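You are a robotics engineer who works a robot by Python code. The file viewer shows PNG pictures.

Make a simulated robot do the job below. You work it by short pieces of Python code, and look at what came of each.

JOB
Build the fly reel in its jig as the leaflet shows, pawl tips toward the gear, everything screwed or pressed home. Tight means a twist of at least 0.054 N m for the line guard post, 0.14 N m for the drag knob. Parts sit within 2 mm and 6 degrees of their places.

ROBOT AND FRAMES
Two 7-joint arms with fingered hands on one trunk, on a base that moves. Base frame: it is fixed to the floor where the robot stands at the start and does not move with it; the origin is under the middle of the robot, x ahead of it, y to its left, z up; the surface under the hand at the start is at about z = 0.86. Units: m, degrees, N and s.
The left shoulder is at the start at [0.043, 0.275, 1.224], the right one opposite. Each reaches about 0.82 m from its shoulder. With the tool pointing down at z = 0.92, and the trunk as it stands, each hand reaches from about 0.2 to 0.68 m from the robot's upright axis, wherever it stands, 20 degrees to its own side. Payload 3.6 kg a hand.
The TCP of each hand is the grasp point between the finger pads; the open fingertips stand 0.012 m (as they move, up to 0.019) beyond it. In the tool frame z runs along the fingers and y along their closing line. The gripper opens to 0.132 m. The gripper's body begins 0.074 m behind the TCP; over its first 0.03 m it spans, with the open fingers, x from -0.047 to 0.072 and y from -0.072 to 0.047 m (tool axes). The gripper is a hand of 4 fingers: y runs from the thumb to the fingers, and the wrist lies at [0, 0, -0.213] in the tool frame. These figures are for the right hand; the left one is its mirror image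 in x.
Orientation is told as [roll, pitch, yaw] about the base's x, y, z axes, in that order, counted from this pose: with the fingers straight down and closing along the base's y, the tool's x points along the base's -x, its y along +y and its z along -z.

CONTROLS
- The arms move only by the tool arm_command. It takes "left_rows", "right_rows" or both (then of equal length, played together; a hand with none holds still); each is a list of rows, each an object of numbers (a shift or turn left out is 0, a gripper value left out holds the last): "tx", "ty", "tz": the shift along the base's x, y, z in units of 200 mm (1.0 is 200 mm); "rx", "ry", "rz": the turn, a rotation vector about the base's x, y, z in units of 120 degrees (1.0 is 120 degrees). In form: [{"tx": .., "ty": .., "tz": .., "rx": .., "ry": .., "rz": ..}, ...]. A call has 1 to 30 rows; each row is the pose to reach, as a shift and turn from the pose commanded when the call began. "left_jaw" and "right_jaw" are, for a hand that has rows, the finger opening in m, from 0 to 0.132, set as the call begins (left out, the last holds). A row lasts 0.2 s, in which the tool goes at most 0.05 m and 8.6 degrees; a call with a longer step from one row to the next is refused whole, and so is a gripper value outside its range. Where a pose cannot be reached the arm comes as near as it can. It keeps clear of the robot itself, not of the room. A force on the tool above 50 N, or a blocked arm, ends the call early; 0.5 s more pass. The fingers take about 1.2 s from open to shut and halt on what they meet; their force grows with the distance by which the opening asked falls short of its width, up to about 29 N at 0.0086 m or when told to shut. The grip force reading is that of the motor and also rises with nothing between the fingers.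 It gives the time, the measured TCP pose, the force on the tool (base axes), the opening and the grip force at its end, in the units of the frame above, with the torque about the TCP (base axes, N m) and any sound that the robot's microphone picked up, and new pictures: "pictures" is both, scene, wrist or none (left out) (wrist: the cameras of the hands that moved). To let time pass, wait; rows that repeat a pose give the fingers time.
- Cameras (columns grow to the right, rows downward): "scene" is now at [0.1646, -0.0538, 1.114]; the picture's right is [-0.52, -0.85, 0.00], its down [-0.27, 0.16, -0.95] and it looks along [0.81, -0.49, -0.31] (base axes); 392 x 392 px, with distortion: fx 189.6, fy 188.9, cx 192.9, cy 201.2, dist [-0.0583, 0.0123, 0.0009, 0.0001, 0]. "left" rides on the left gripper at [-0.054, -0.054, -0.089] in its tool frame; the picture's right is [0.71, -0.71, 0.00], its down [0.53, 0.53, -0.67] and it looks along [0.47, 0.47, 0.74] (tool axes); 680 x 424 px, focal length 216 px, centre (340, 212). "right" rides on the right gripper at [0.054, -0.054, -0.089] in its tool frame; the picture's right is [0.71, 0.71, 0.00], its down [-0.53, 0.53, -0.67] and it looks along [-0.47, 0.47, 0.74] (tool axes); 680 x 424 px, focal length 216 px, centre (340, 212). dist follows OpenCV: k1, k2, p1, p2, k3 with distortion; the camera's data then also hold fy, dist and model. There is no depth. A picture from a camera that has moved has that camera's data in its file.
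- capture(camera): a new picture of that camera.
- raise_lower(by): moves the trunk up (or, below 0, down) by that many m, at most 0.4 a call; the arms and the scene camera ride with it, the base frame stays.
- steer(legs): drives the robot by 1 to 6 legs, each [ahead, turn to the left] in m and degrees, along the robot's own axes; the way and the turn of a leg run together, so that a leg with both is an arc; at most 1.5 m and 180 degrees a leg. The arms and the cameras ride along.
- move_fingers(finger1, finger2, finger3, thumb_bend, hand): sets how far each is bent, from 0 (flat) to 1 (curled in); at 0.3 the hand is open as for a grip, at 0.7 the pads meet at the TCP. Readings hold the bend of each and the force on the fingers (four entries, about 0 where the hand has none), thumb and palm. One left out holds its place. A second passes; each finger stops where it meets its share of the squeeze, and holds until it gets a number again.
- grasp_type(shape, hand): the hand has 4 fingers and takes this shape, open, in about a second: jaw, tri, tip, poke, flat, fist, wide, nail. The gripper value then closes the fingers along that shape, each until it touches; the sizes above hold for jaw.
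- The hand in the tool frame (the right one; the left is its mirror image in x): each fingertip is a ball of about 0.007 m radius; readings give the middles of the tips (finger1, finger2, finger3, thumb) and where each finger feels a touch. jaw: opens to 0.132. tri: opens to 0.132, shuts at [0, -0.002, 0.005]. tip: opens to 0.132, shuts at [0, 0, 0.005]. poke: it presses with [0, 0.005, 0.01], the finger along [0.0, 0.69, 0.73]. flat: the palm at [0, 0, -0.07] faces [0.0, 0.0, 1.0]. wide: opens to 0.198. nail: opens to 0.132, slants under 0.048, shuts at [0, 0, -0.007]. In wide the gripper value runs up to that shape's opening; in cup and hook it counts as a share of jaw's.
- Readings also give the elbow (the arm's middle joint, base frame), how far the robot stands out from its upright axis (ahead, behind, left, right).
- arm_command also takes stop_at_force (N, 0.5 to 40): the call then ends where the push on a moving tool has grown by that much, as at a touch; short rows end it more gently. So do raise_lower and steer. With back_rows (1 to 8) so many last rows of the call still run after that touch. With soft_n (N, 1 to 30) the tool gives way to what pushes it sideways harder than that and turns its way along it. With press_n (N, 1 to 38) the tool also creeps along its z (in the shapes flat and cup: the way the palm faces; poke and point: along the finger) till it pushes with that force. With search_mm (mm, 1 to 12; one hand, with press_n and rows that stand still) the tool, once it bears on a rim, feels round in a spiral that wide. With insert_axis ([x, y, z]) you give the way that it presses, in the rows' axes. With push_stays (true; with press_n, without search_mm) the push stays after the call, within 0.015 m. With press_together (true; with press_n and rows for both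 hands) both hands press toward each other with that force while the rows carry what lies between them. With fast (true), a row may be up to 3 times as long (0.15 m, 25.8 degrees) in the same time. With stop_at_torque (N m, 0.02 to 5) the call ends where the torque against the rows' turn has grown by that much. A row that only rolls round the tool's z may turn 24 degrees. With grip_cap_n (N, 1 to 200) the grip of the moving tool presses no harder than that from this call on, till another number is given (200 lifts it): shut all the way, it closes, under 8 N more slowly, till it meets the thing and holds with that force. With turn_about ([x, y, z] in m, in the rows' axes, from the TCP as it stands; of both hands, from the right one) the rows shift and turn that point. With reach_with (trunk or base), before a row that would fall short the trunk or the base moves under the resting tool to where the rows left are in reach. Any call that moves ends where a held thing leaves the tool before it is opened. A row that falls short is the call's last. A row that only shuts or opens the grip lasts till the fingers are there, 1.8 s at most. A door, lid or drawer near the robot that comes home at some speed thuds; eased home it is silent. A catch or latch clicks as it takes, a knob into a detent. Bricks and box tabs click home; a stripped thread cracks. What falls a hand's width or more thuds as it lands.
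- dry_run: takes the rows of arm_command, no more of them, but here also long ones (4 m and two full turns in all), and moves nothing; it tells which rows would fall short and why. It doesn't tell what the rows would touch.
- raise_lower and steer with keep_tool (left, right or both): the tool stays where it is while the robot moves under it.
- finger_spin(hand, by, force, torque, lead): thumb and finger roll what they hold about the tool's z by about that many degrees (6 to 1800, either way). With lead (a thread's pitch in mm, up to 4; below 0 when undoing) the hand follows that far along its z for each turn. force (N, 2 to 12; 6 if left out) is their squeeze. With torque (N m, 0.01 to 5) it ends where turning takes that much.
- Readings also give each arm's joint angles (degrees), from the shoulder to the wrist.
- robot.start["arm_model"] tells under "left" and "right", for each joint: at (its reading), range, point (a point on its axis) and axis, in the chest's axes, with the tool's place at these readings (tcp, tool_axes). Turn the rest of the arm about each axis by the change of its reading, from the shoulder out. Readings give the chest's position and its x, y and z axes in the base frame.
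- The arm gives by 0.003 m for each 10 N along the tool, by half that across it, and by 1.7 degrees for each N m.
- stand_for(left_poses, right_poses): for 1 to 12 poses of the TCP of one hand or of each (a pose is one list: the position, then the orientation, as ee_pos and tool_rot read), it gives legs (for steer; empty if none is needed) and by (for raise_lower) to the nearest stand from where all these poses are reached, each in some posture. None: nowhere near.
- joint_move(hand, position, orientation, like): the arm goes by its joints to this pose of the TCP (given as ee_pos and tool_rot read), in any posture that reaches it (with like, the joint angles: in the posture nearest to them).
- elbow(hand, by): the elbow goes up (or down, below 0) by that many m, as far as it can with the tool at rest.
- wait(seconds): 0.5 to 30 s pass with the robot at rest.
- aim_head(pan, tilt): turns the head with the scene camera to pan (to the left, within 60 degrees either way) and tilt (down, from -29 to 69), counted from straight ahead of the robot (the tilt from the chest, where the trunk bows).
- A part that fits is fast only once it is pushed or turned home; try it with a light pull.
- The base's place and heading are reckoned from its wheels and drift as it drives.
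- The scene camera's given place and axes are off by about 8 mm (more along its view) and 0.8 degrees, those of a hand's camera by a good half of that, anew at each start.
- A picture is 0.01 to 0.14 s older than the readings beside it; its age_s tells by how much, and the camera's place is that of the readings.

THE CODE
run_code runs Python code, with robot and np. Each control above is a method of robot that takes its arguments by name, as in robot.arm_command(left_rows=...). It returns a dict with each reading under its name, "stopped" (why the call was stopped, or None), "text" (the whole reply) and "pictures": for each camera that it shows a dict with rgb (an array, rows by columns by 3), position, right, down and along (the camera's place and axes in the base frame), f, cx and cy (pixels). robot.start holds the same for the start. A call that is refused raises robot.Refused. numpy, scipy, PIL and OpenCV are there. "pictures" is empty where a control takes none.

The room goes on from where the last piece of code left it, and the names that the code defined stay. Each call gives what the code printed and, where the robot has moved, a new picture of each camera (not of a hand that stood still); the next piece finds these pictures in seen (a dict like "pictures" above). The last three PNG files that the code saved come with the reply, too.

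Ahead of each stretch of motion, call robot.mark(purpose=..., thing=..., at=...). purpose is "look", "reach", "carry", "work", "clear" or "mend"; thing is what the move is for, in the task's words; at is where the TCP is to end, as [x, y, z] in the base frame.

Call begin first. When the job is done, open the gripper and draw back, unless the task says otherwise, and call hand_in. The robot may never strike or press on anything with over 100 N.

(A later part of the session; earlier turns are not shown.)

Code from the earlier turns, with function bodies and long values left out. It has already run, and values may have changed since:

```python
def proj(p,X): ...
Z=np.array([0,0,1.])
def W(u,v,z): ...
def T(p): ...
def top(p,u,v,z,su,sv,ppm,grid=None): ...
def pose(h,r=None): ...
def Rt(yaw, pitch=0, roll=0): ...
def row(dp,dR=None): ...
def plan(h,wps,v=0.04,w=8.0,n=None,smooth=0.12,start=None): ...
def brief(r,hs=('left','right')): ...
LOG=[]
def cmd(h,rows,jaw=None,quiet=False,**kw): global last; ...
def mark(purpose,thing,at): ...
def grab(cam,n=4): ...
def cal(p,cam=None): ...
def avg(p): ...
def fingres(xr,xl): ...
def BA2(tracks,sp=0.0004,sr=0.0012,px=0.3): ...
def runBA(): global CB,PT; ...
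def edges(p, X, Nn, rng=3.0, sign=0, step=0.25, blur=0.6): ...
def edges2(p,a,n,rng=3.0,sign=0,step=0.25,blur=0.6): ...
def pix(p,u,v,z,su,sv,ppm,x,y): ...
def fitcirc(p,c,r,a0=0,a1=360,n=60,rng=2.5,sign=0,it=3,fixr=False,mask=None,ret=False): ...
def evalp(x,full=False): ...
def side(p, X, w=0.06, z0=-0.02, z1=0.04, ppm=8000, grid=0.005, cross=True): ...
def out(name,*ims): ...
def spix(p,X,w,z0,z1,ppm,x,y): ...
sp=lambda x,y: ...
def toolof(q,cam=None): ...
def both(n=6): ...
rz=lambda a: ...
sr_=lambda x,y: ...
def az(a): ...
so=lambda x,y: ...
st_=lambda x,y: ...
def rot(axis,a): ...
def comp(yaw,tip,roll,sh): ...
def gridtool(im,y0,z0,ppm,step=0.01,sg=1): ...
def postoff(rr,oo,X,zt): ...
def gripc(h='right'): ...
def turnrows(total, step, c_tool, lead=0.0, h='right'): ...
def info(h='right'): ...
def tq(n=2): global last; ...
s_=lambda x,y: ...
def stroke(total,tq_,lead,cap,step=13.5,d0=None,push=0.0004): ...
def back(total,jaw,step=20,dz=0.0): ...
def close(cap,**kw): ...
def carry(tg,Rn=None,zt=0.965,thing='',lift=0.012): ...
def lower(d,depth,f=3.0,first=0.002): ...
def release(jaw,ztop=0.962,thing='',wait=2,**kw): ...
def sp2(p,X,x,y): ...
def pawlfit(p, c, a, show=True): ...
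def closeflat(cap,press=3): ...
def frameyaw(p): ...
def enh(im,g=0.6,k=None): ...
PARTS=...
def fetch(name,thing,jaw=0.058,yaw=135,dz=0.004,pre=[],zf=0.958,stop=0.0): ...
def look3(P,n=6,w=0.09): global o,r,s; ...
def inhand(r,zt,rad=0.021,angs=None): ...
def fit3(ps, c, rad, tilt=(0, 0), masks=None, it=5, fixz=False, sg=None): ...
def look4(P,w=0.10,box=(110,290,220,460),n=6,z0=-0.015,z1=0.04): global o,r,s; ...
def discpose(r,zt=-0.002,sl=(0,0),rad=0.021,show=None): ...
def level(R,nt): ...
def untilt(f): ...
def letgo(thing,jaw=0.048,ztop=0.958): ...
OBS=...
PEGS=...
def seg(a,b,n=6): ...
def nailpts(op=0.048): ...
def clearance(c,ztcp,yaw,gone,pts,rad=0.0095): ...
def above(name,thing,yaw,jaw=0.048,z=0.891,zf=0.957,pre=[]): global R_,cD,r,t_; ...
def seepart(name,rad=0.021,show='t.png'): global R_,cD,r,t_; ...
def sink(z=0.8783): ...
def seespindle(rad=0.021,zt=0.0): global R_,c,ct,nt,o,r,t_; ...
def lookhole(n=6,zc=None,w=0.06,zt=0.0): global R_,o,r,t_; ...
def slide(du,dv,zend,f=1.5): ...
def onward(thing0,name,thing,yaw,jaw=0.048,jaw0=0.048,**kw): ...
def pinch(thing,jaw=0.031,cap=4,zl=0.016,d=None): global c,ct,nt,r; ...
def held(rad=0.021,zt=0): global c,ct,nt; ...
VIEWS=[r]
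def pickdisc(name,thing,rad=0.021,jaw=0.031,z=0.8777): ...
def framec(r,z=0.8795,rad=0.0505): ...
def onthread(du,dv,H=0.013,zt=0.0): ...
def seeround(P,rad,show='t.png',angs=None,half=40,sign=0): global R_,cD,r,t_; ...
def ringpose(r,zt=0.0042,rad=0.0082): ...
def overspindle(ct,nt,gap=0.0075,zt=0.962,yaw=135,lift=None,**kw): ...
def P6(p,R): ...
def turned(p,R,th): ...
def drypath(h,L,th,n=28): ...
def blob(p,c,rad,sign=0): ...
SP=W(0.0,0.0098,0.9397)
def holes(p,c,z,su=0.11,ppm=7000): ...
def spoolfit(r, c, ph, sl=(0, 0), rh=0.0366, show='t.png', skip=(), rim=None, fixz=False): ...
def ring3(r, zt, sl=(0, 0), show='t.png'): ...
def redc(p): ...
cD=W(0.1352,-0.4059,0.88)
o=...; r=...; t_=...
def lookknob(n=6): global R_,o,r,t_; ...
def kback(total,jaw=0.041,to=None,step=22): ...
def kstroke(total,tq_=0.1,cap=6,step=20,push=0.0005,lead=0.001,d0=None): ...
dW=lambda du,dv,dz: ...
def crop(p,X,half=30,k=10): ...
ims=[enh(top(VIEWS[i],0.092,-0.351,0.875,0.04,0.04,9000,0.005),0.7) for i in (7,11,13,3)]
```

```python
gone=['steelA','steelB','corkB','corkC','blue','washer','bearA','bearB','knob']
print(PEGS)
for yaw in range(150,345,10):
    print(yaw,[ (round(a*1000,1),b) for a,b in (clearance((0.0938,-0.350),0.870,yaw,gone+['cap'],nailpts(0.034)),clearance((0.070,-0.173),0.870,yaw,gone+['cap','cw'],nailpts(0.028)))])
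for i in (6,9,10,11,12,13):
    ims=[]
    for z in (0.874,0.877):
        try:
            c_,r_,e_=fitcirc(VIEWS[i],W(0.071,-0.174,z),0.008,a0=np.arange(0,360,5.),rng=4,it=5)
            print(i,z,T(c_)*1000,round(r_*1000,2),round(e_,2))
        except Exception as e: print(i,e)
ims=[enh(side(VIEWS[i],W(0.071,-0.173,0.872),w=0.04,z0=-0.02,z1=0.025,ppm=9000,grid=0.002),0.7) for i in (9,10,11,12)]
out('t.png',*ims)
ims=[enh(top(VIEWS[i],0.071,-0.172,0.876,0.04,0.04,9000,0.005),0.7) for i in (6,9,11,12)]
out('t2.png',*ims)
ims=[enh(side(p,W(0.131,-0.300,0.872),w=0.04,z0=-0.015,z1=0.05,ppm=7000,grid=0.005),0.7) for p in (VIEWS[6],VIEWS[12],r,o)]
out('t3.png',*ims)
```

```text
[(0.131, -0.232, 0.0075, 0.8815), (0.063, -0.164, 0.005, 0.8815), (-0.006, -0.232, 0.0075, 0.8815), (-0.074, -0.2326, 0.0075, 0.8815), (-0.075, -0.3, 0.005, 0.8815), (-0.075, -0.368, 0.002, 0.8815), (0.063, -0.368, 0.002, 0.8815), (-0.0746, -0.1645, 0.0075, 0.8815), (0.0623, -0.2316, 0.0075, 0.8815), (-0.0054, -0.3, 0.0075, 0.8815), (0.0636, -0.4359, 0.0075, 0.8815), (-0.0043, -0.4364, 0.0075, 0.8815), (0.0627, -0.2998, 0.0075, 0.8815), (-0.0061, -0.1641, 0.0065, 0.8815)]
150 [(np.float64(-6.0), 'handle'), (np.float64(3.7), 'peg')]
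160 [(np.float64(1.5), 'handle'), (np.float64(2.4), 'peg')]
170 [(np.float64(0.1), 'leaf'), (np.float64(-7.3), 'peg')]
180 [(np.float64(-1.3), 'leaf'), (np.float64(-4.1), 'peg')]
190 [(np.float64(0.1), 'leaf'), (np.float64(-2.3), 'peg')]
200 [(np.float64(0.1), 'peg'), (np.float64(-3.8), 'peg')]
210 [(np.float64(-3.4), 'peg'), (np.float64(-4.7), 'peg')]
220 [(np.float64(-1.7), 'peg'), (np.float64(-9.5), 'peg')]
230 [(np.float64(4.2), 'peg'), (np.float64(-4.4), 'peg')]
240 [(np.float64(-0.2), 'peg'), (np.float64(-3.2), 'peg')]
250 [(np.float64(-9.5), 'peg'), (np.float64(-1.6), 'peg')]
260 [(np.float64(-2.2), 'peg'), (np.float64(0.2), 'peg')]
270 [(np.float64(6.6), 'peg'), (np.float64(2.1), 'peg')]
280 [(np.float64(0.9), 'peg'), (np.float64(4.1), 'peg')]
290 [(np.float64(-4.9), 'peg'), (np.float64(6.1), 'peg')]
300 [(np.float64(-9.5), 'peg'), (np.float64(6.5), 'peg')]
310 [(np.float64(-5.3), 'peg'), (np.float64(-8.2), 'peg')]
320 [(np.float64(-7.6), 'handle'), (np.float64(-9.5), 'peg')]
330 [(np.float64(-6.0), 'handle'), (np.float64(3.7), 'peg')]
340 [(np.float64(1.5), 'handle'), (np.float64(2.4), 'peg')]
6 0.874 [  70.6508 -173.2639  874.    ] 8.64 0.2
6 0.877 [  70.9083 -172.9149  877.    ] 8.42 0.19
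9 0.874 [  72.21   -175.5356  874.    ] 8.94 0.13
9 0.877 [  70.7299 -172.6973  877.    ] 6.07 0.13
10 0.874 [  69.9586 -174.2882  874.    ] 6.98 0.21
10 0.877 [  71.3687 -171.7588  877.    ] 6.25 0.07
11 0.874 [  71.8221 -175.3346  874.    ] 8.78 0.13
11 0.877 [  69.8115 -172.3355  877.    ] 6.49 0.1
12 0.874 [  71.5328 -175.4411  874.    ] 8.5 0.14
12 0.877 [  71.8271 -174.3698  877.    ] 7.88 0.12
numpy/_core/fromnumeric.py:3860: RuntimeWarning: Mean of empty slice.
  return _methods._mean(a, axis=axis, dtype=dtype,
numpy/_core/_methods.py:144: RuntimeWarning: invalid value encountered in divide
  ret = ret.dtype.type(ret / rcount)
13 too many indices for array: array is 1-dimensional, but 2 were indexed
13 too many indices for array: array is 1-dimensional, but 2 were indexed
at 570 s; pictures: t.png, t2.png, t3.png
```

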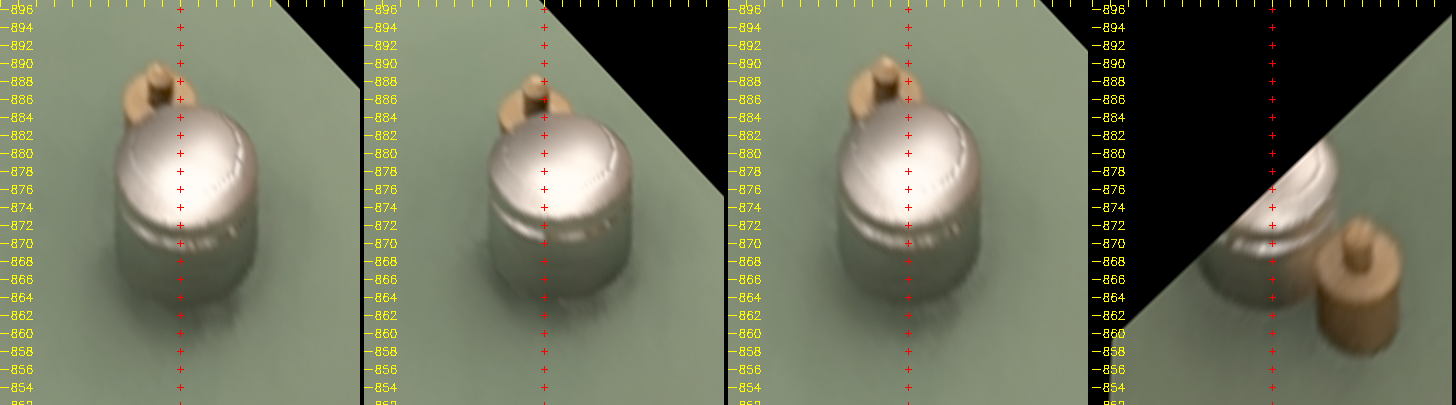

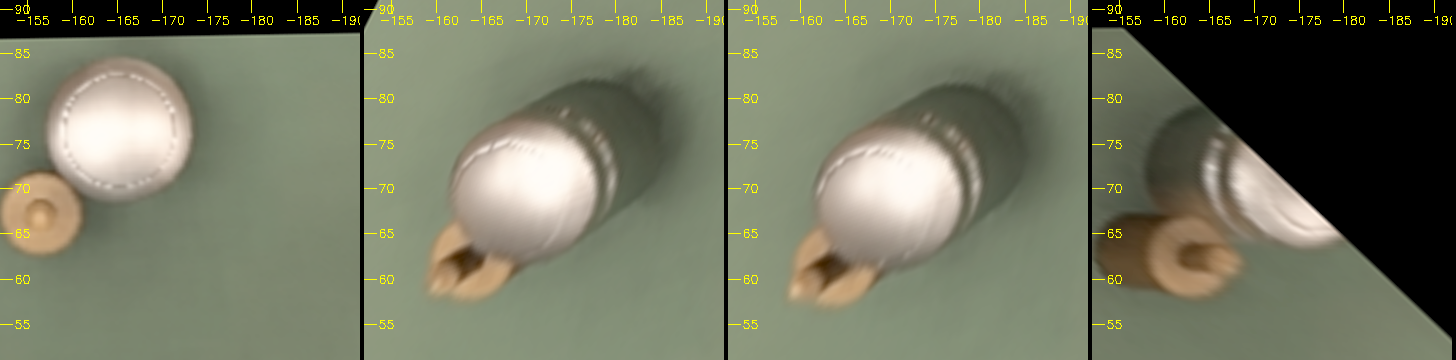

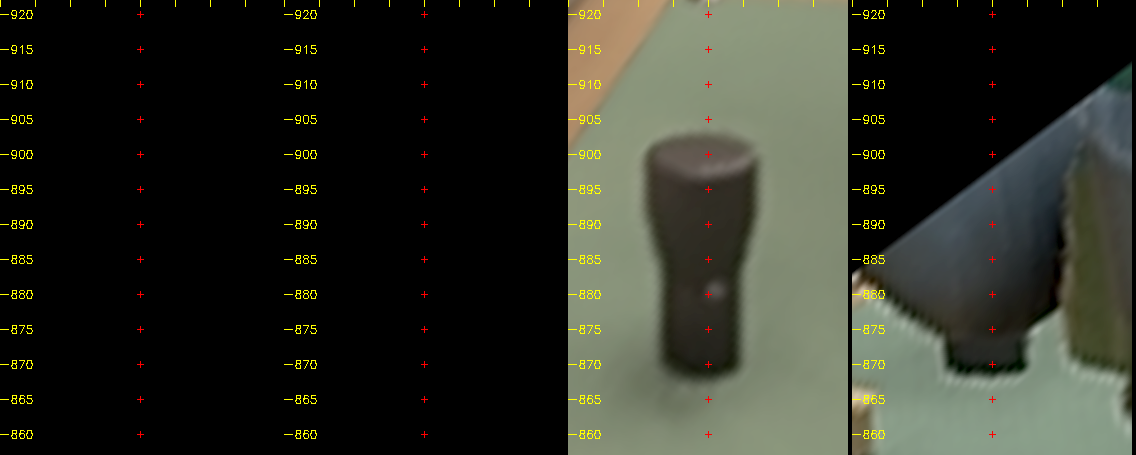

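```python
r=cal(grab('right',10))
ims=[enh(side(r,X,w=0.04,z0=-0.015,z1=0.04,ppm=11000,grid=0.002),0.8) for X in (W(0.0938,-0.350,0.870),W(0.072,-0.174,0.870),W(0.131,-0.300,0.870))]
out('t.png',*ims); print(T(r['position']))
VIEWS.append(r)
```

```text
[0.0567 0.0648 1.0371]
at 570 s; pictures: t.png
```

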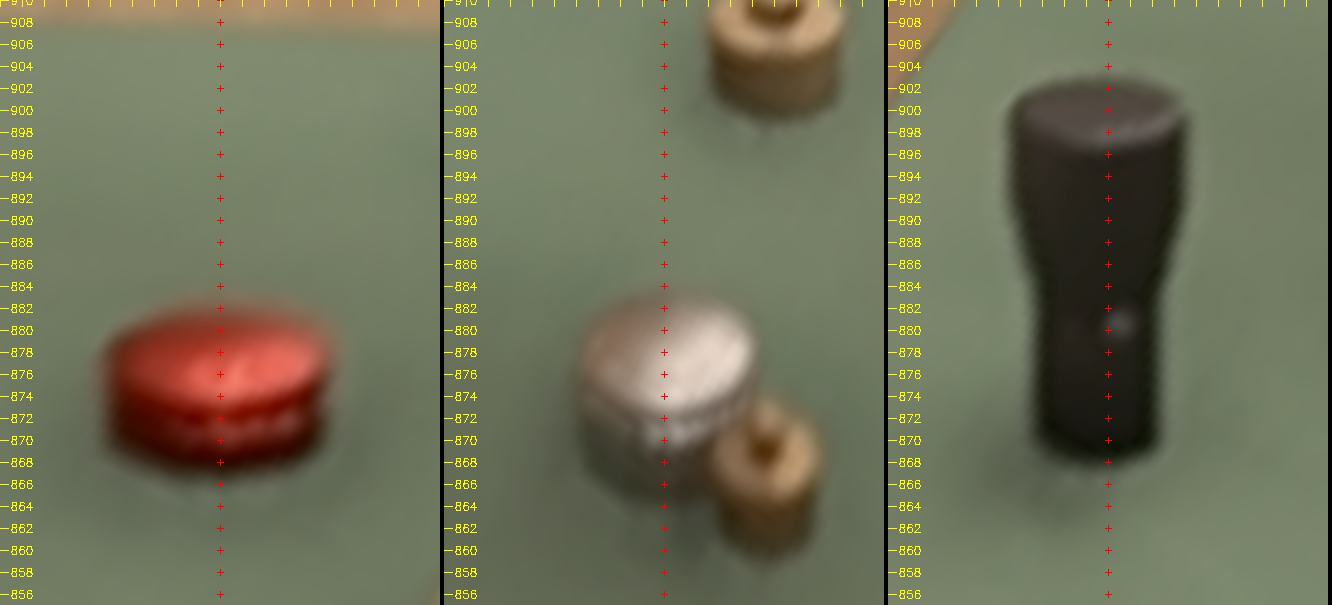

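```python
print('observer cam',T(o['position']))
for l in LOG:
    p=np.array(l['right_ee_pos'])
    if p[2]<0.8745 and l['time']>380: print(l['time'],T(p).round(4),l['right_finger_gap'],l['right_finger forces'],l['right_contact_force'],l['stopped'])
p0,Ra=pose('right')
mark('clear','drag knob',[p0[0],p0[1],0.975])
R1=rz(0.8)
cmd('right',[row(0*Z,R1),row(0*Z,R1),row(0.001*Z,R1),row(0.006*Z,R1)],jaw=0.043); info()
PARTS['cap']=(0.0938,-0.350,0.876); PARTS['cw']=(0.0715,-0.174,0.877); PARTS['handle']=(0.132,-0.300,0.898)
P=W(*PARTS['cap']); mark('reach','red cap',[P[0],P[1],0.870])
p0,Ra=pose('right'); dirn=(P-p0)*[1,1,0]; dirn/=np.linalg.norm(dirn)
a=p0.copy(); a[2]=0.974; b=p0+0.08*dirn; b[2]=0.978; c=P-0.03*dirn; c[2]=0.935; d=P.copy(); d[2]=0.912
rows=plan('right',[(a,None,0.015),(b,Rt(205),0.035),(c,Rt(268)),(d,Rt(270),0.02)],v=0.045); print(len(rows))
cmd('right',rows); 
last=robot.grasp_type(shape='nail',hand='right'); brief(last,('right',)); info()
seeround(P,0.0104)
```

```text
observer cam [-0.0584  0.2418  0.9701]
479.2 [ 0.032  -0.3578  0.869 ] 0.0314 [0.1, 0.3, 0.0, 0.1, 1.6, 0.1] [0.6, 0.2, 2.0] None
480.5 [ 0.0315 -0.3577  0.8694] 0.0209 [1.7, 1.2, 1.7, 0.0, 1.0, 0.1] [0.2, -0.5, 5.8] stopped in row 3 (right hand): the held thing left the tool; the commanded pose is now the measured one
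481.4 [ 0.0316 -0.3582  0.8707] 0.0187 [3.0, 2.4, 2.6, 0.1, 2.1, 0.0] [-0.2, 0.0, 5.9] None
t 571.2 stopped: None
right uvz [ -0.9   8.8 949. ] rpy [  -0.1    0.1 -177.5] F [0.5, -0.3, -0.3] M [-0.01, -0.01, 0.04] gap 0.0411 grip 0.1 q [62.5, 55.6, -63.7, 132.8, -101.1, 92.8, 22.2]
  >> right joints allow a turn about the tool's z of: [150.0, -190.0]
tips [[0.028, 0.0003, 0.0052], [0.0003, 0.0274, 0.0053], [-0.0263, -0.0009, 0.0059], [-0.0003, -0.0269, 0.0054]] ff [0.0, 0.1, 0.1, 0.0, 0.0, 0.0] touch None
15
t 574.8 stopped: None
right uvz [  95.8 -349.7  912.3] rpy [ -0.3   0.4 -90.4] F [-1.1, -0.9, -0.1] M [-0.03, -0.04, 0.0] gap 0.0433 grip 0.1 q [29.9, 117.1, -68.5, 119.4, -80.6, 46.2, -141.1]
  >> right joints allow a turn about the tool's z of: [310.0, -30.0]
t 575.6 stopped: None
right uvz [  95.9 -350.2  912.4] rpy [ -0.3   0.4 -90.4] F [-0.6, 0.7, 0.0] M [-0.05, 0.01, -0.01] gap 0.1273 grip 0.1 q [29.9, 117.1, -68.5, 119.4, -80.7, 46.2, -141.1]
tips [[0.0897, -0.0007, -0.0047], [0.0004, 0.0713, 0.0061], [-0.0908, 0.0001, -0.0045], [0.0004, -0.0711, 0.0064]] ff [0.0, 0.0, 0.0, 0.0, 0.0, 0.0] touch None
part [  94.5087 -350.3146  876.    ] r 10.28 res 0.07 tool [  95.9537 -350.4192  911.8619] d [ -1.445    0.1046 -35.8619]
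at 576 s; pictures: scene, right, t.png
```

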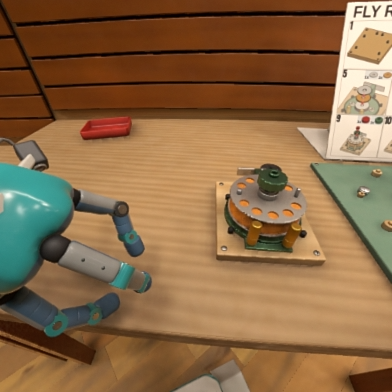

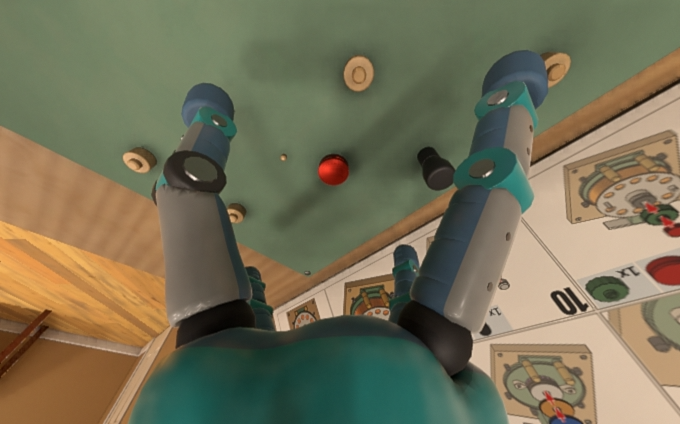

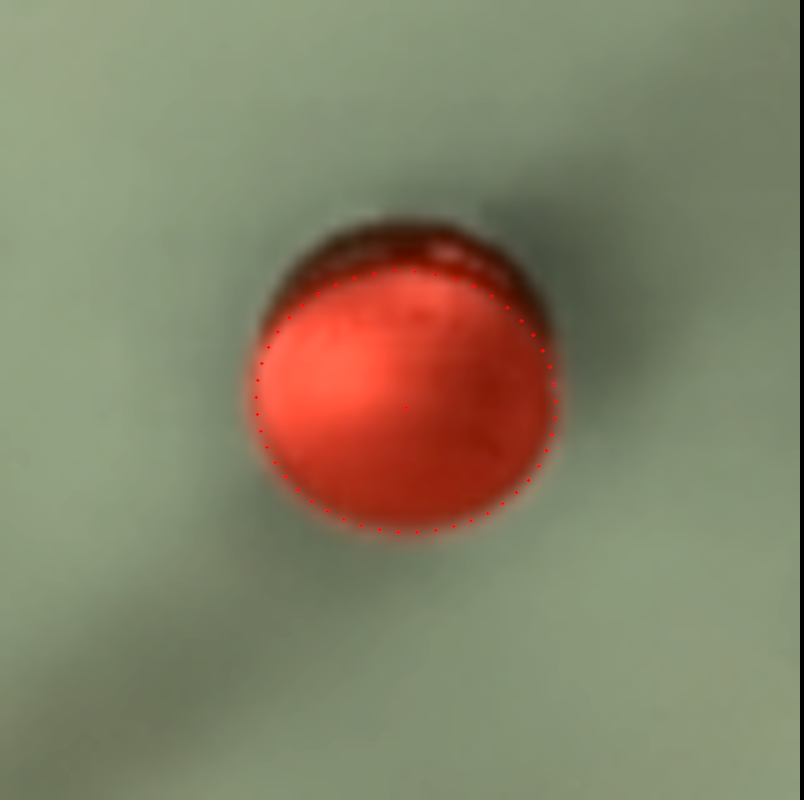

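```python
d=(cD-t_)*[1,1,0]; H=0.912-0.8835
cmd('right',[row(d*0.3-0.1*H*Z),row(d*0.6-0.25*H*Z),row(d-0.45*H*Z),row(d-0.65*H*Z),row(d-0.85*H*Z),row(d-H*Z),row(d-H*Z)],jaw=0.033); info()
seeround(P,0.0104)
```

```text
t 577.5 stopped: None
right uvz [  94.9 -349.8  883.5] rpy [ -0.3   0.4 -90.5] F [0.0, -0.1, -0.5] M [0.01, 0.0, 0.0] gap 0.0436 grip 4.2 q [27.9, 113.4, -69.7, 118.2, -85.1, 43.7, -138.3]
  >> right joints allow a turn about the tool's z of: [310.0, -30.0]
tips [[0.0959, 0.0001, -0.0087], [-0.0008, 0.0233, -0.0067], [-0.0944, 0.0001, -0.0074], [-0.0001, -0.0262, -0.0065]] ff [0.1, 0.0, 0.1, 0.0, 0.0, 0.0] touch None
part [  95.7578 -350.7478  876.    ] r 10.4 res 0.04 tool [  94.6792 -350.227   884.0732] d [ 1.0785 -0.5208 -8.0732]
at 578 s; pictures: scene, right, t.png
```

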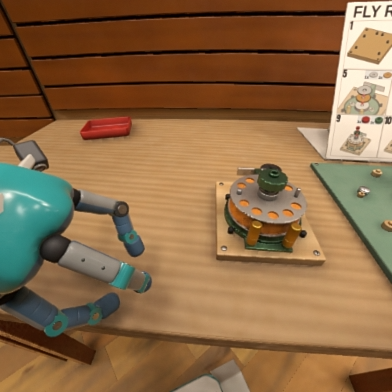

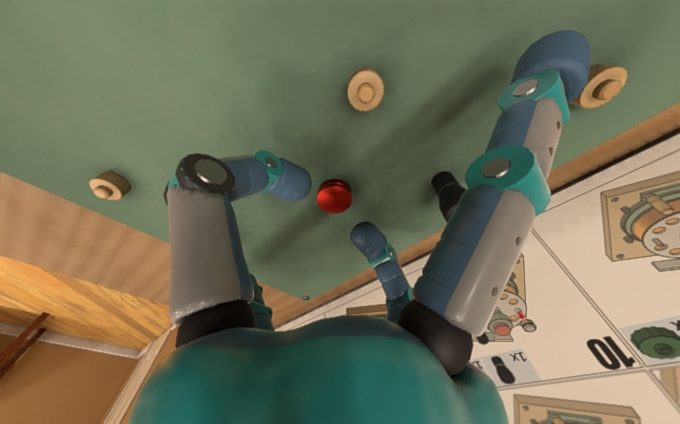

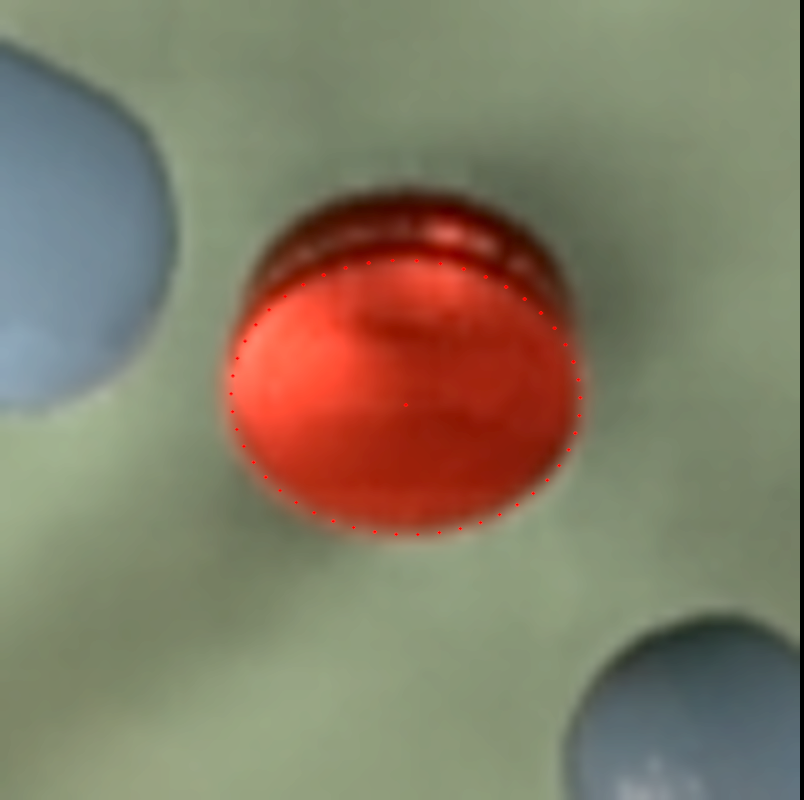

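```python
d=(cD-t_)*[1,1,0]; H=0.8837-0.8700
cmd('right',[row(d*0.8-0.4*H*Z),row(d-0.8*H*Z),row(d-H*Z),row(d-H*Z)]); info()
seeround(P,0.0104)
```

```text
t 578.6 stopped: None
right uvz [  94.9 -349.   870.2] rpy [ -0.3   0.4 -90.4] F [-0.6, -0.1, 0.2] M [0.0, -0.03, -0.01] gap 0.033 grip 0.1 q [27.0, 111.4, -70.1, 117.0, -87.0, 42.8, -137.2]
  >> right joints allow a turn about the tool's z of: [310.0, -30.0]
tips [[0.0961, -0.0009, -0.01], [-0.0003, 0.023, -0.0058], [-0.0944, 0.0001, -0.0074], [-0.0001, -0.0237, -0.0072]] ff [0.0, 0.4, 0.1, 0.0, 0.0, 0.0] touch [None, [-0.0026, 0.0189, 0.0002], None, None]
part [  94.7501 -349.0366  876.    ] r 10.34 res 0.06 tool [  94.8976 -349.0402  869.8294] d [-0.1475  0.0036  6.1706]
at 579 s; pictures: scene, right, t.png
```

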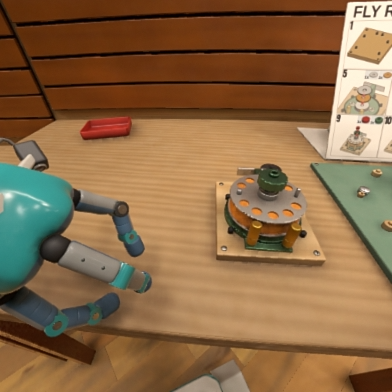

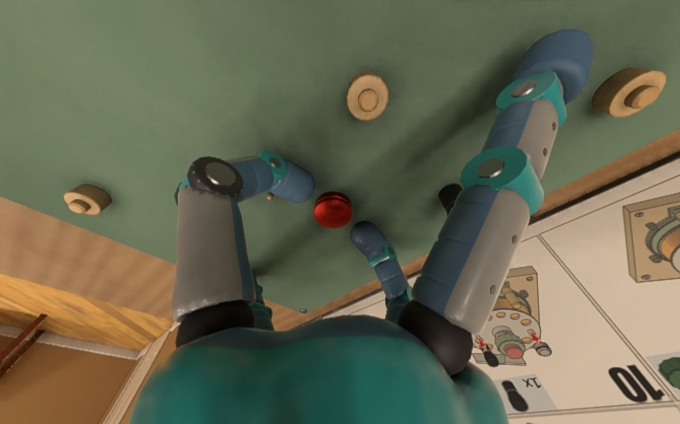

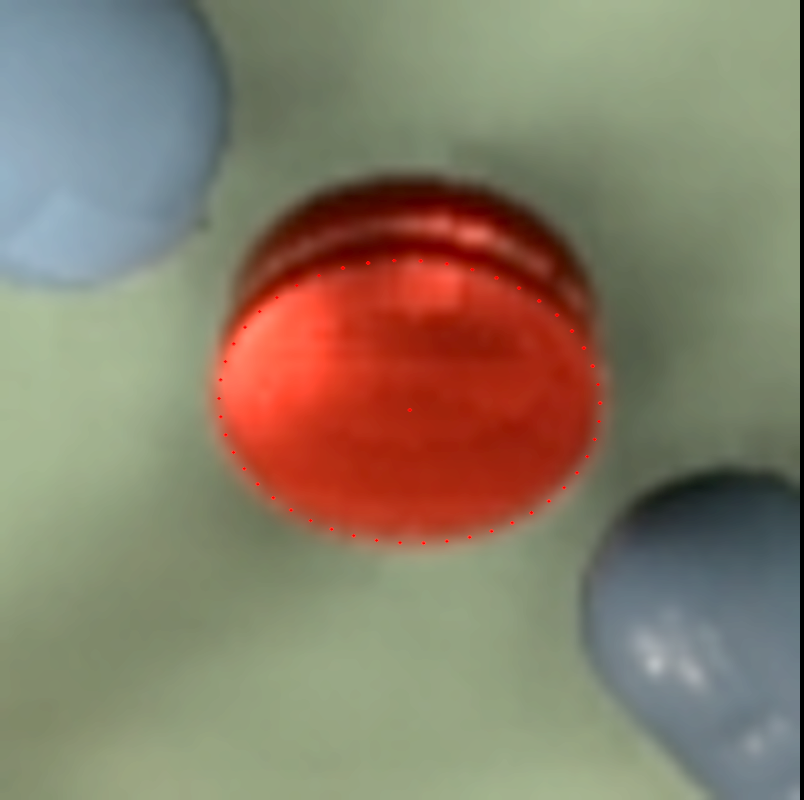

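```python
cmd('right',[row(0*Z)]*3,jaw=0.011,grip_cap_n=5); info()
ff=last['right_finger forces']
if min(ff[1],ff[4])<1.5:
    cmd('right',[row(0*Z)]*2); info(); ff=last['right_finger forces']
if min(ff[1],ff[4])>=1.5:
    mark('carry','red cap',[SP[0],SP[1],0.945])
    cmd('right',[row(z*0.016*Z) for z in (0.1,0.28,0.6,1)]); info()
r=cal(grab('right',6)); t_,R_=toolof(r)
seeround(t_+0.006*Z,0.0104)
```

```text
t 580.4 stopped: None
right uvz [  95.1 -348.4  871.9] rpy [ -0.2   0.3 -90.4] F [-0.4, -0.5, 3.5] M [-0.01, 0.04, -0.01] gap 0.0202 grip 4.7 q [27.1, 111.6, -70.0, 117.1, -86.9, 42.9, -137.3]
  >> right joints allow a turn about the tool's z of: [310.0, -30.0]
tips [[0.0883, -0.0001, -0.0035], [0.0007, 0.0142, -0.0071], [-0.0898, -0.0004, -0.0042], [-0.0001, -0.0178, -0.0084]] ff [1.9, 2.5, 2.4, 0.0, 2.6, 0.0] touch [[0.0883, 0.0002, 0.0018], [0.0007, 0.009, -0.0041], [-0.0895, -0.0004, 0.0011], [-0.0004, -0.0119, -0.0057]]
t 581.6 stopped: None
right uvz [  93.6 -349.9  886.9] rpy [ -0.3   0.5 -90.4] F [0.6, -0.1, 0.7] M [-0.02, 0.03, -0.01] gap 0.0202 grip 5.4 q [27.7, 113.9, -69.2, 118.3, -84.5, 43.9, -138.7]
  >> right joints allow a turn about the tool's z of: [310.0, -30.0]
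tips [[0.0806, 0.0007, 0.0023], [0.0007, 0.0142, -0.0071], [-0.0838, -0.0005, -0.0004], [-0.0001, -0.0178, -0.0084]] ff [0.0, 2.5, 0.0, 0.0, 2.5, 0.0] touch [None, [0.0004, 0.0086, -0.0038], None, [-0.0012, -0.0117, -0.0054]]
part [  93.356  -349.5931  892.9724] r 10.21 res 0.11 tool [  94.137  -349.9242  886.9724] d [-0.781   0.3312  6.    ]
at 582 s; pictures: scene, right, t.png
```

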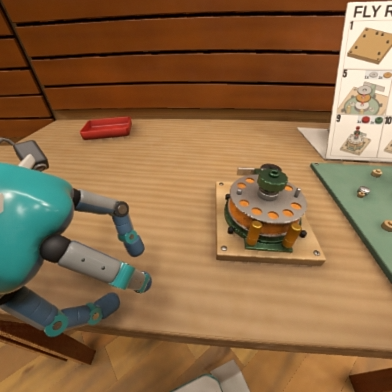

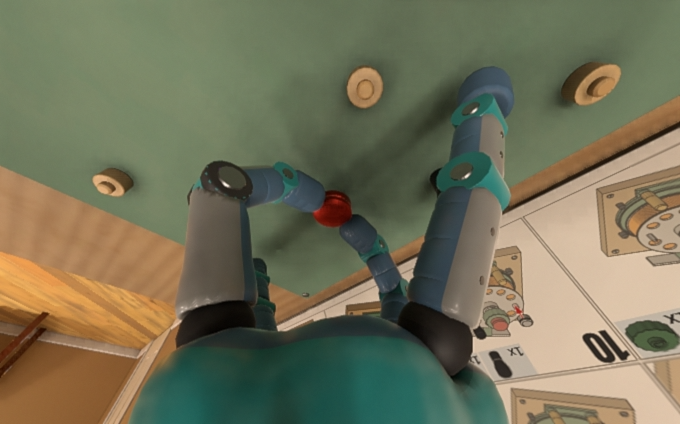

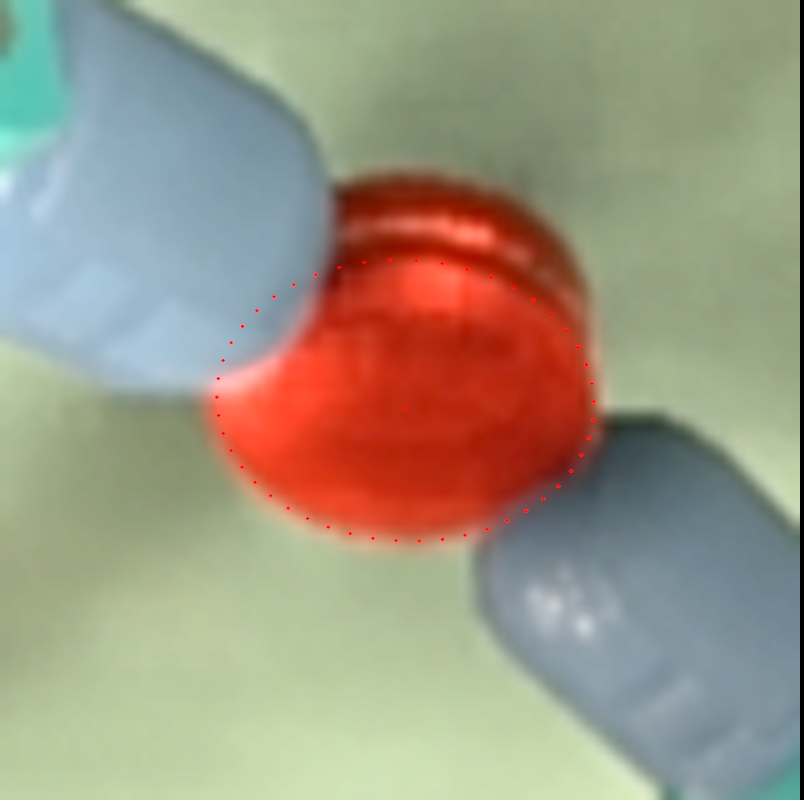

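```python
cc_,r_,e_=fitcirc(r,t_+0.0045*Z,0.0104,a0=np.r_[40:140:4,215:320:4].astype(float),rng=3,it=5)
ct=R_.T@(cc_-t_); print(ct*1000,r_,e_)
KB=W(0.0003,0.0100,0.9455)
Rn=Rt(315); tg=KB-(Rn@ct)*[1,1,0]; tg[2]=0.9550
p0,Ra=pose('right'); dirn=(tg-p0)*[1,1,0]; dirn/=np.linalg.norm(dirn)
b=p0+0.008*dirn; b[2]=0.935; c=tg-0.08*dirn; c[2]=0.968; d=tg.copy(); d[2]=0.966
rows=plan('right',[(b,None,0.018),(c,Rn),(d,None,0.022),(tg,None,0.005)],v=0.04); rows+=[rows[-1]]
mark('carry','red cap',[KB[0],KB[1],0.945])
cmd('right',rows); info()
def lookcap(X=None,n=6,w=0.06):
    global r,o,t_,R_
    X=KB if X is None else X
    r,o=both(n); t_,R_=toolof(r); print('tool',T(t_)*1000)
    out('t.png',enh(side(o,X,w=w,z0=-0.022,z1=0.022,ppm=12000,grid=0.002),0.8),enh(side(r,X,w=w,z0=-0.03,z1=0.035,ppm=12000,grid=0.002),0.7))
lookcap()
```

```text
[-0.6419  0.1431 -4.5057] 0.01041710770260711 0.06665821576002773
t 585.1 stopped: None
right uvz [ -1.3   9.3 954.8] rpy [  0.2  -0.3 -44.9] F [-0.7, -0.9, -0.5] M [-0.01, -0.02, 0.0] gap 0.0199 grip 4.9 q [65.4, 56.4, -63.6, 133.1, -98.1, 93.1, -109.9]
  >> right joints allow a turn about the tool's z of: [280.0, -60.0]
tips [[0.0806, 0.0007, 0.0023], [0.0007, 0.0142, -0.0071], [-0.0838, -0.0005, -0.0004], [-0.0001, -0.0178, -0.0084]] ff [0.0, 2.4, 0.0, 0.0, 2.5, 0.1] touch [None, [0.0012, 0.0093, -0.0035], None, [-0.001, -0.0115, -0.0046]]
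tool [ -0.9386   9.4974 955.1524]
at 585 s; pictures: scene, right, t.png
```

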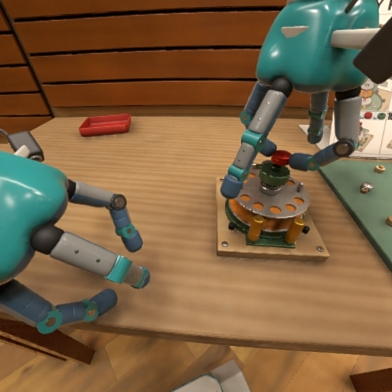

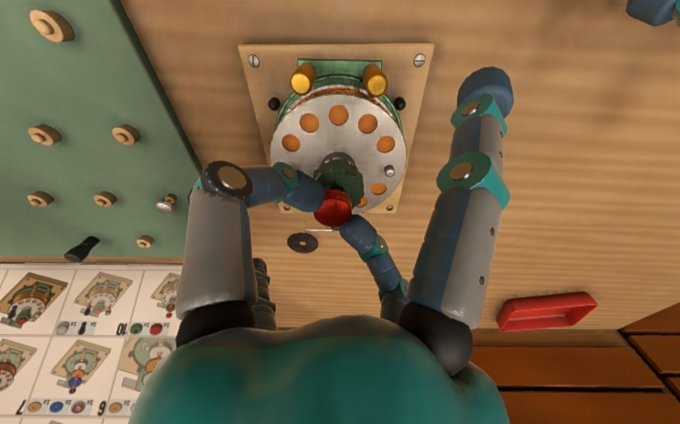

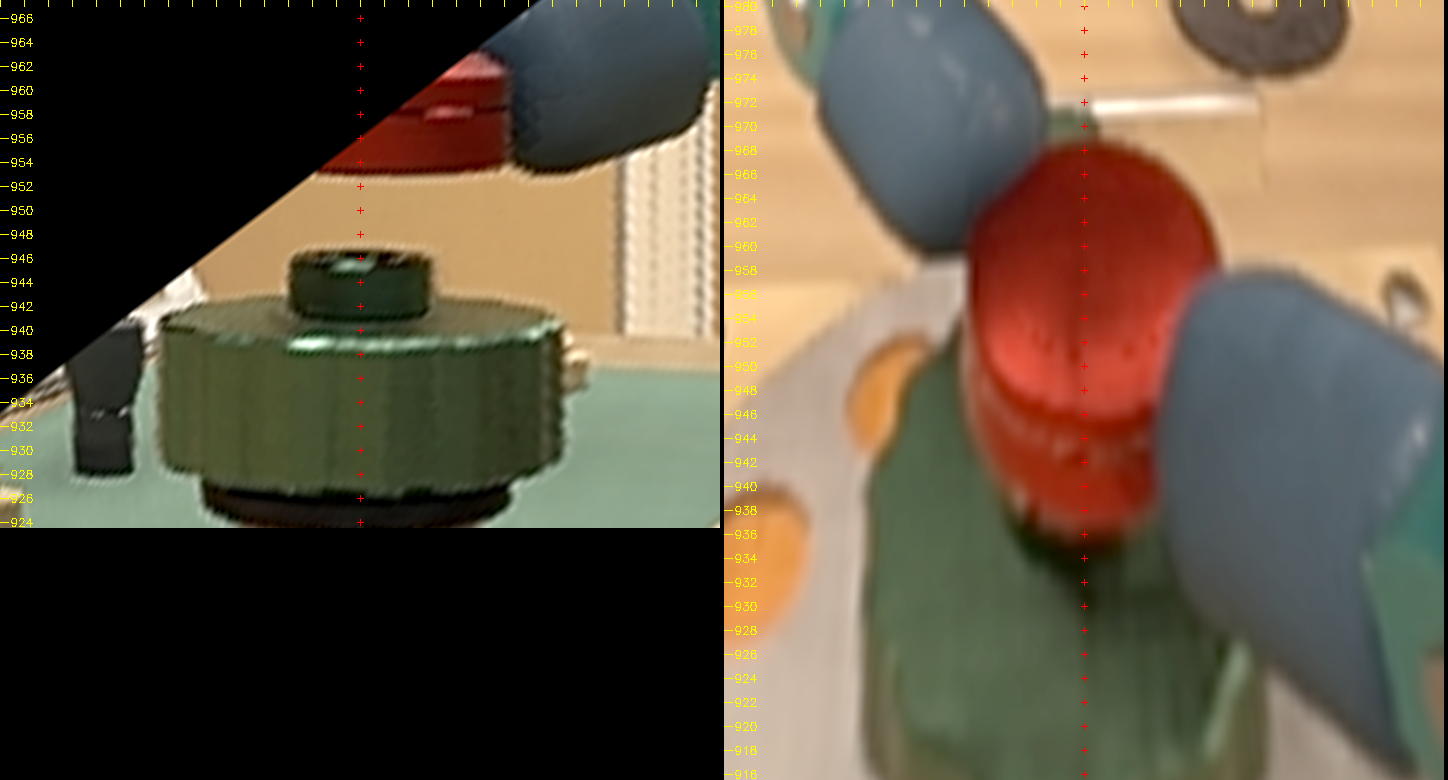

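```python
d=dW(0.0016,0.0023,0)
cmd('right',[row(d*0.7-0.0015*Z),row(d-0.004*Z),row(d-0.0055*Z),row(d-0.0055*Z)]); info(); lookcap()
```

```text
t 586.4 stopped: None
right uvz [  1.7  10.9 948.6] rpy [  0.2  -0.3 -44.9] F [0.2, -0.2, 0.4] M [-0.04, 0.0, 0.0] gap 0.0194 grip 5.2 q [64.8, 55.8, -64.3, 132.2, -99.3, 92.7, -110.3]
  >> right joints allow a turn about the tool's z of: [280.0, -60.0]
tips [[0.081, 0.0005, 0.0013], [0.0007, 0.0142, -0.0071], [-0.0823, 0.0003, 0.0002], [0.0006, -0.0163, -0.008]] ff [0.1, 2.4, 0.0, 0.0, 2.5, 0.0] touch [None, [0.0009, 0.0101, -0.0055], None, [-0.0015, -0.0114, -0.0036]]
tool [  2.7152  11.6813 948.362 ]
at 586 s; pictures: scene, right, t.png
```

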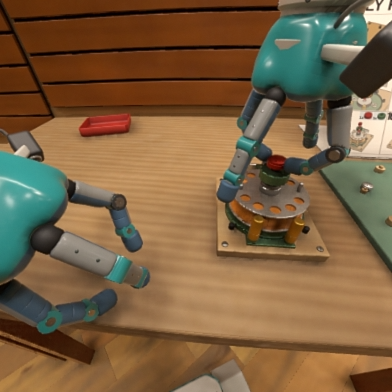

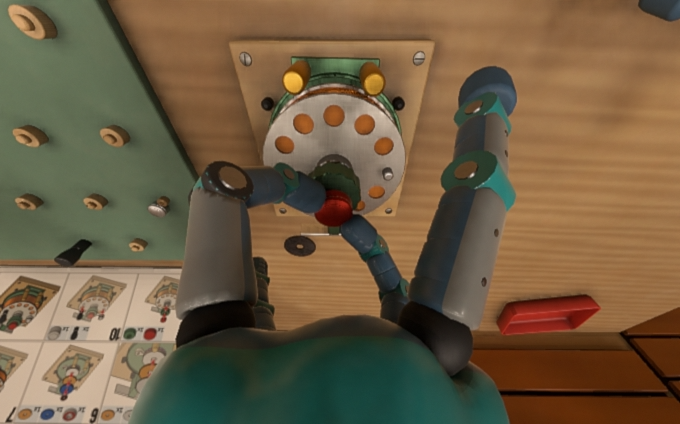

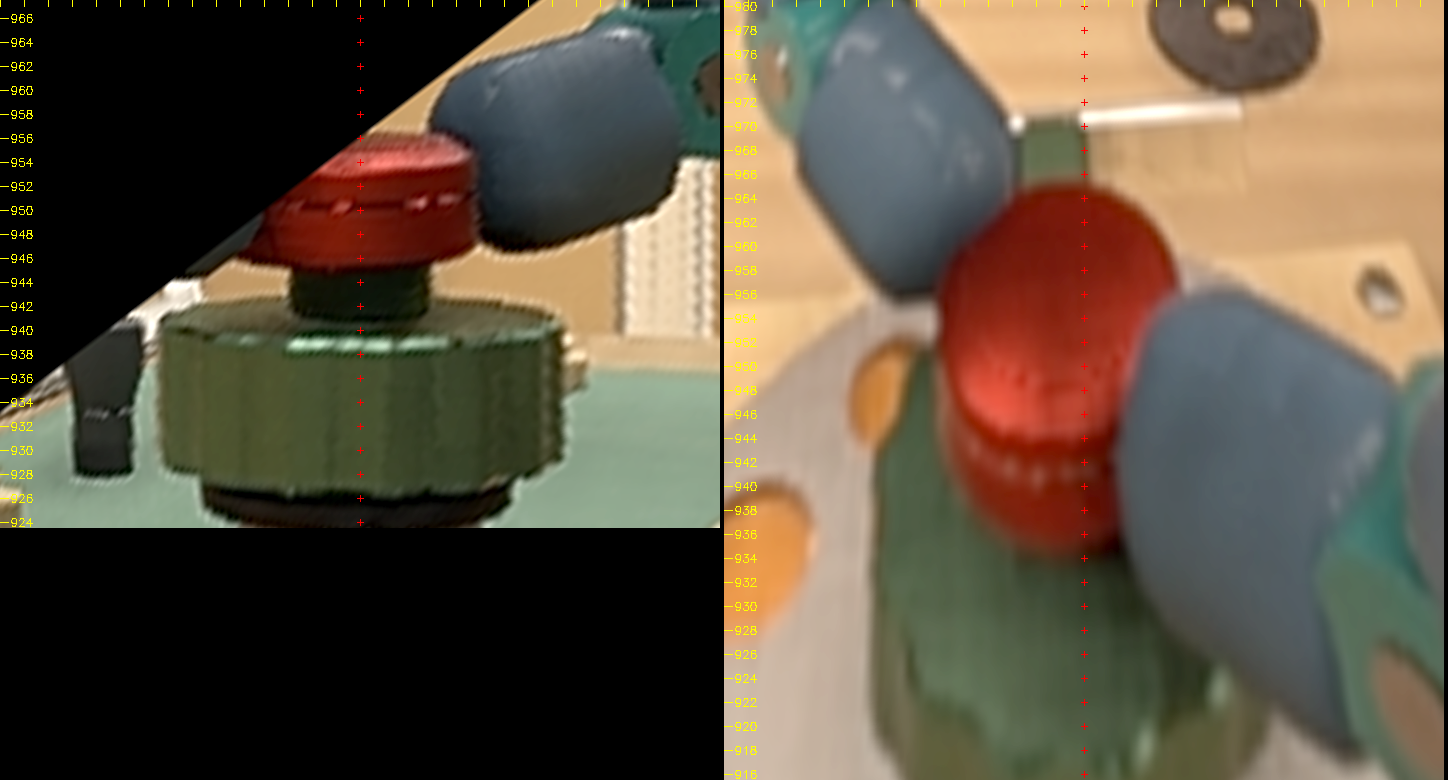

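```python
d=dW(-0.0003,-0.0007,0)
cmd('right',[row(d-0.0004*Z),row(d-0.0015*Z),row(d-0.003*Z),row(d-0.0045*Z),row(d-0.0055*Z),row(d-0.0055*Z)],stop_at_force=3.5); info(); lookcap()
```

```text
t 587.6 stopped: stopped in row 4 (right hand): the force on the tool changed by as much as was asked; the commanded pose now lies on the row's line, as far along as the tool got
right uvz [  1.4  10.8 948.5] rpy [  0.2  -0.3 -44.9] F [0.2, -0.6, 2.1] M [-0.01, -0.01, -0.01] gap 0.0182 grip 4.7 q [64.8, 55.8, -64.3, 132.3, -99.4, 92.7, -110.3]
  >> right joints allow a turn about the tool's z of: [280.0, -60.0]
  >> stopped in row 4 (right hand): the force on the tool changed by as much as was asked; the commanded pose now lies on the row's line, as far along as the tool got
tips [[0.0796, 0.0003, 0.0026], [0.0003, 0.015, -0.0071], [-0.0795, 0.0005, 0.0019], [0.0006, -0.0163, -0.008]] ff [0.0, 4.4, 0.1, 0.1, 4.6, 0.0] touch [None, [0.0009, 0.0104, -0.003], None, [-0.0005, -0.0102, -0.0027]]
tool [  2.3879  11.5622 948.2167]
at 588 s; pictures: scene, t.png
```

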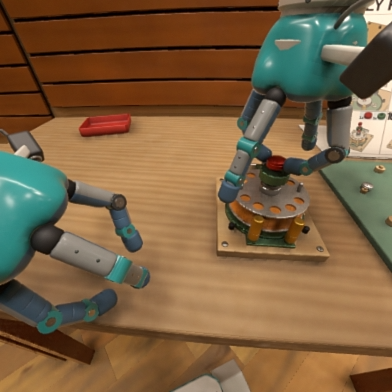

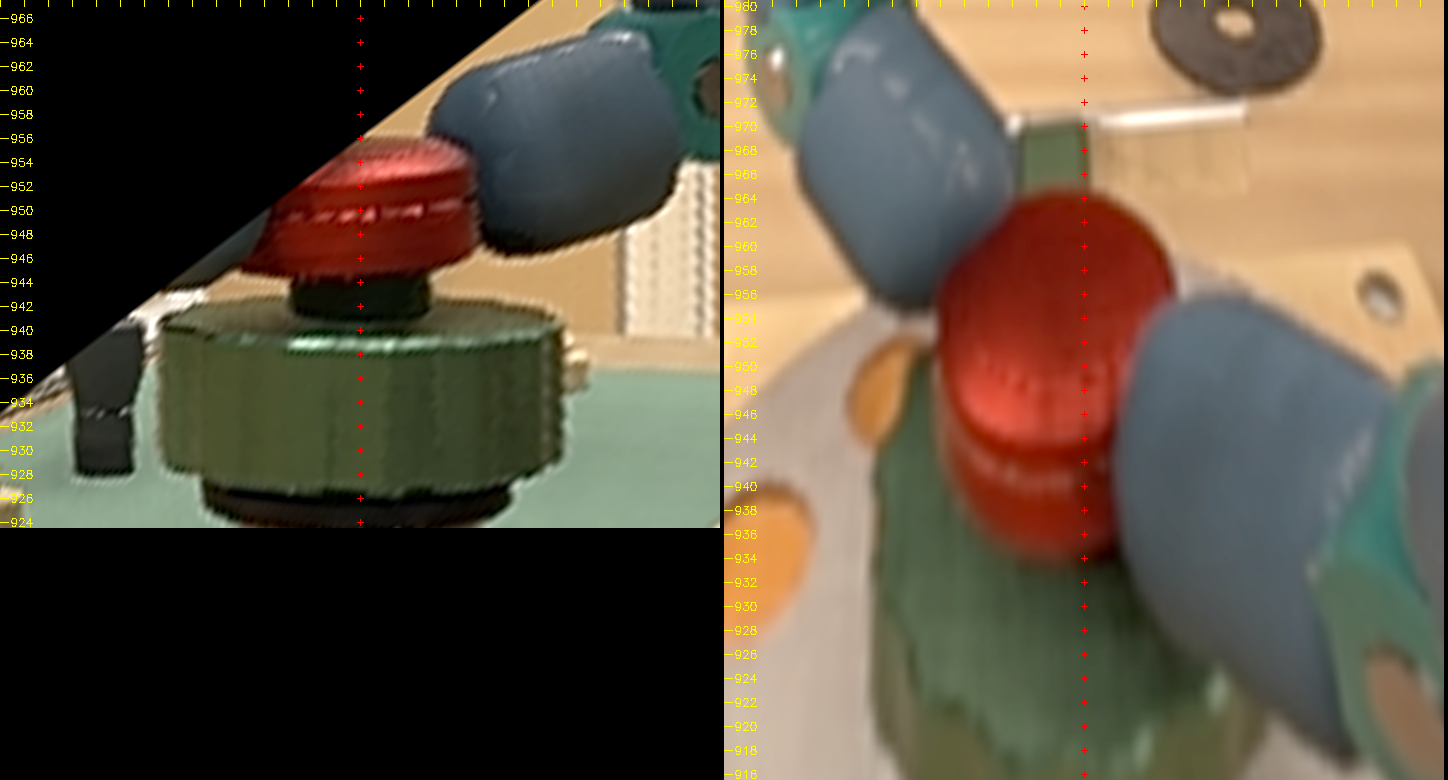

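```python
d=dW(-0.0008,-0.0012,0)
cmd('right',[row(d*0.6),row(d),row(d-0.0005*Z),row(d-0.001*Z)]); info(); lookcap()
```

```text
t 588.6 stopped: None
right uvz [  1.   10.8 947.3] rpy [  0.2  -0.3 -44.9] F [1.2, 1.1, 0.6] M [0.01, 0.0, -0.01] gap 0.0178 grip 5.0 q [64.6, 56.0, -64.3, 132.6, -99.6, 92.6, -110.3]
  >> right joints allow a turn about the tool's z of: [280.0, -60.0]
tips [[0.0796, 0.0003, 0.0026], [0.0002, 0.0144, -0.0068], [-0.0795, 0.0005, 0.0019], [0.0006, -0.0163, -0.008]] ff [0.0, 4.8, 0.0, 0.1, 3.1, 0.0] touch [None, [0.0003, 0.0107, -0.0035], None, [-0.0013, -0.0113, -0.003]]
tool [  1.3316  11.3285 947.1933]
at 589 s; pictures: scene, t.png
```

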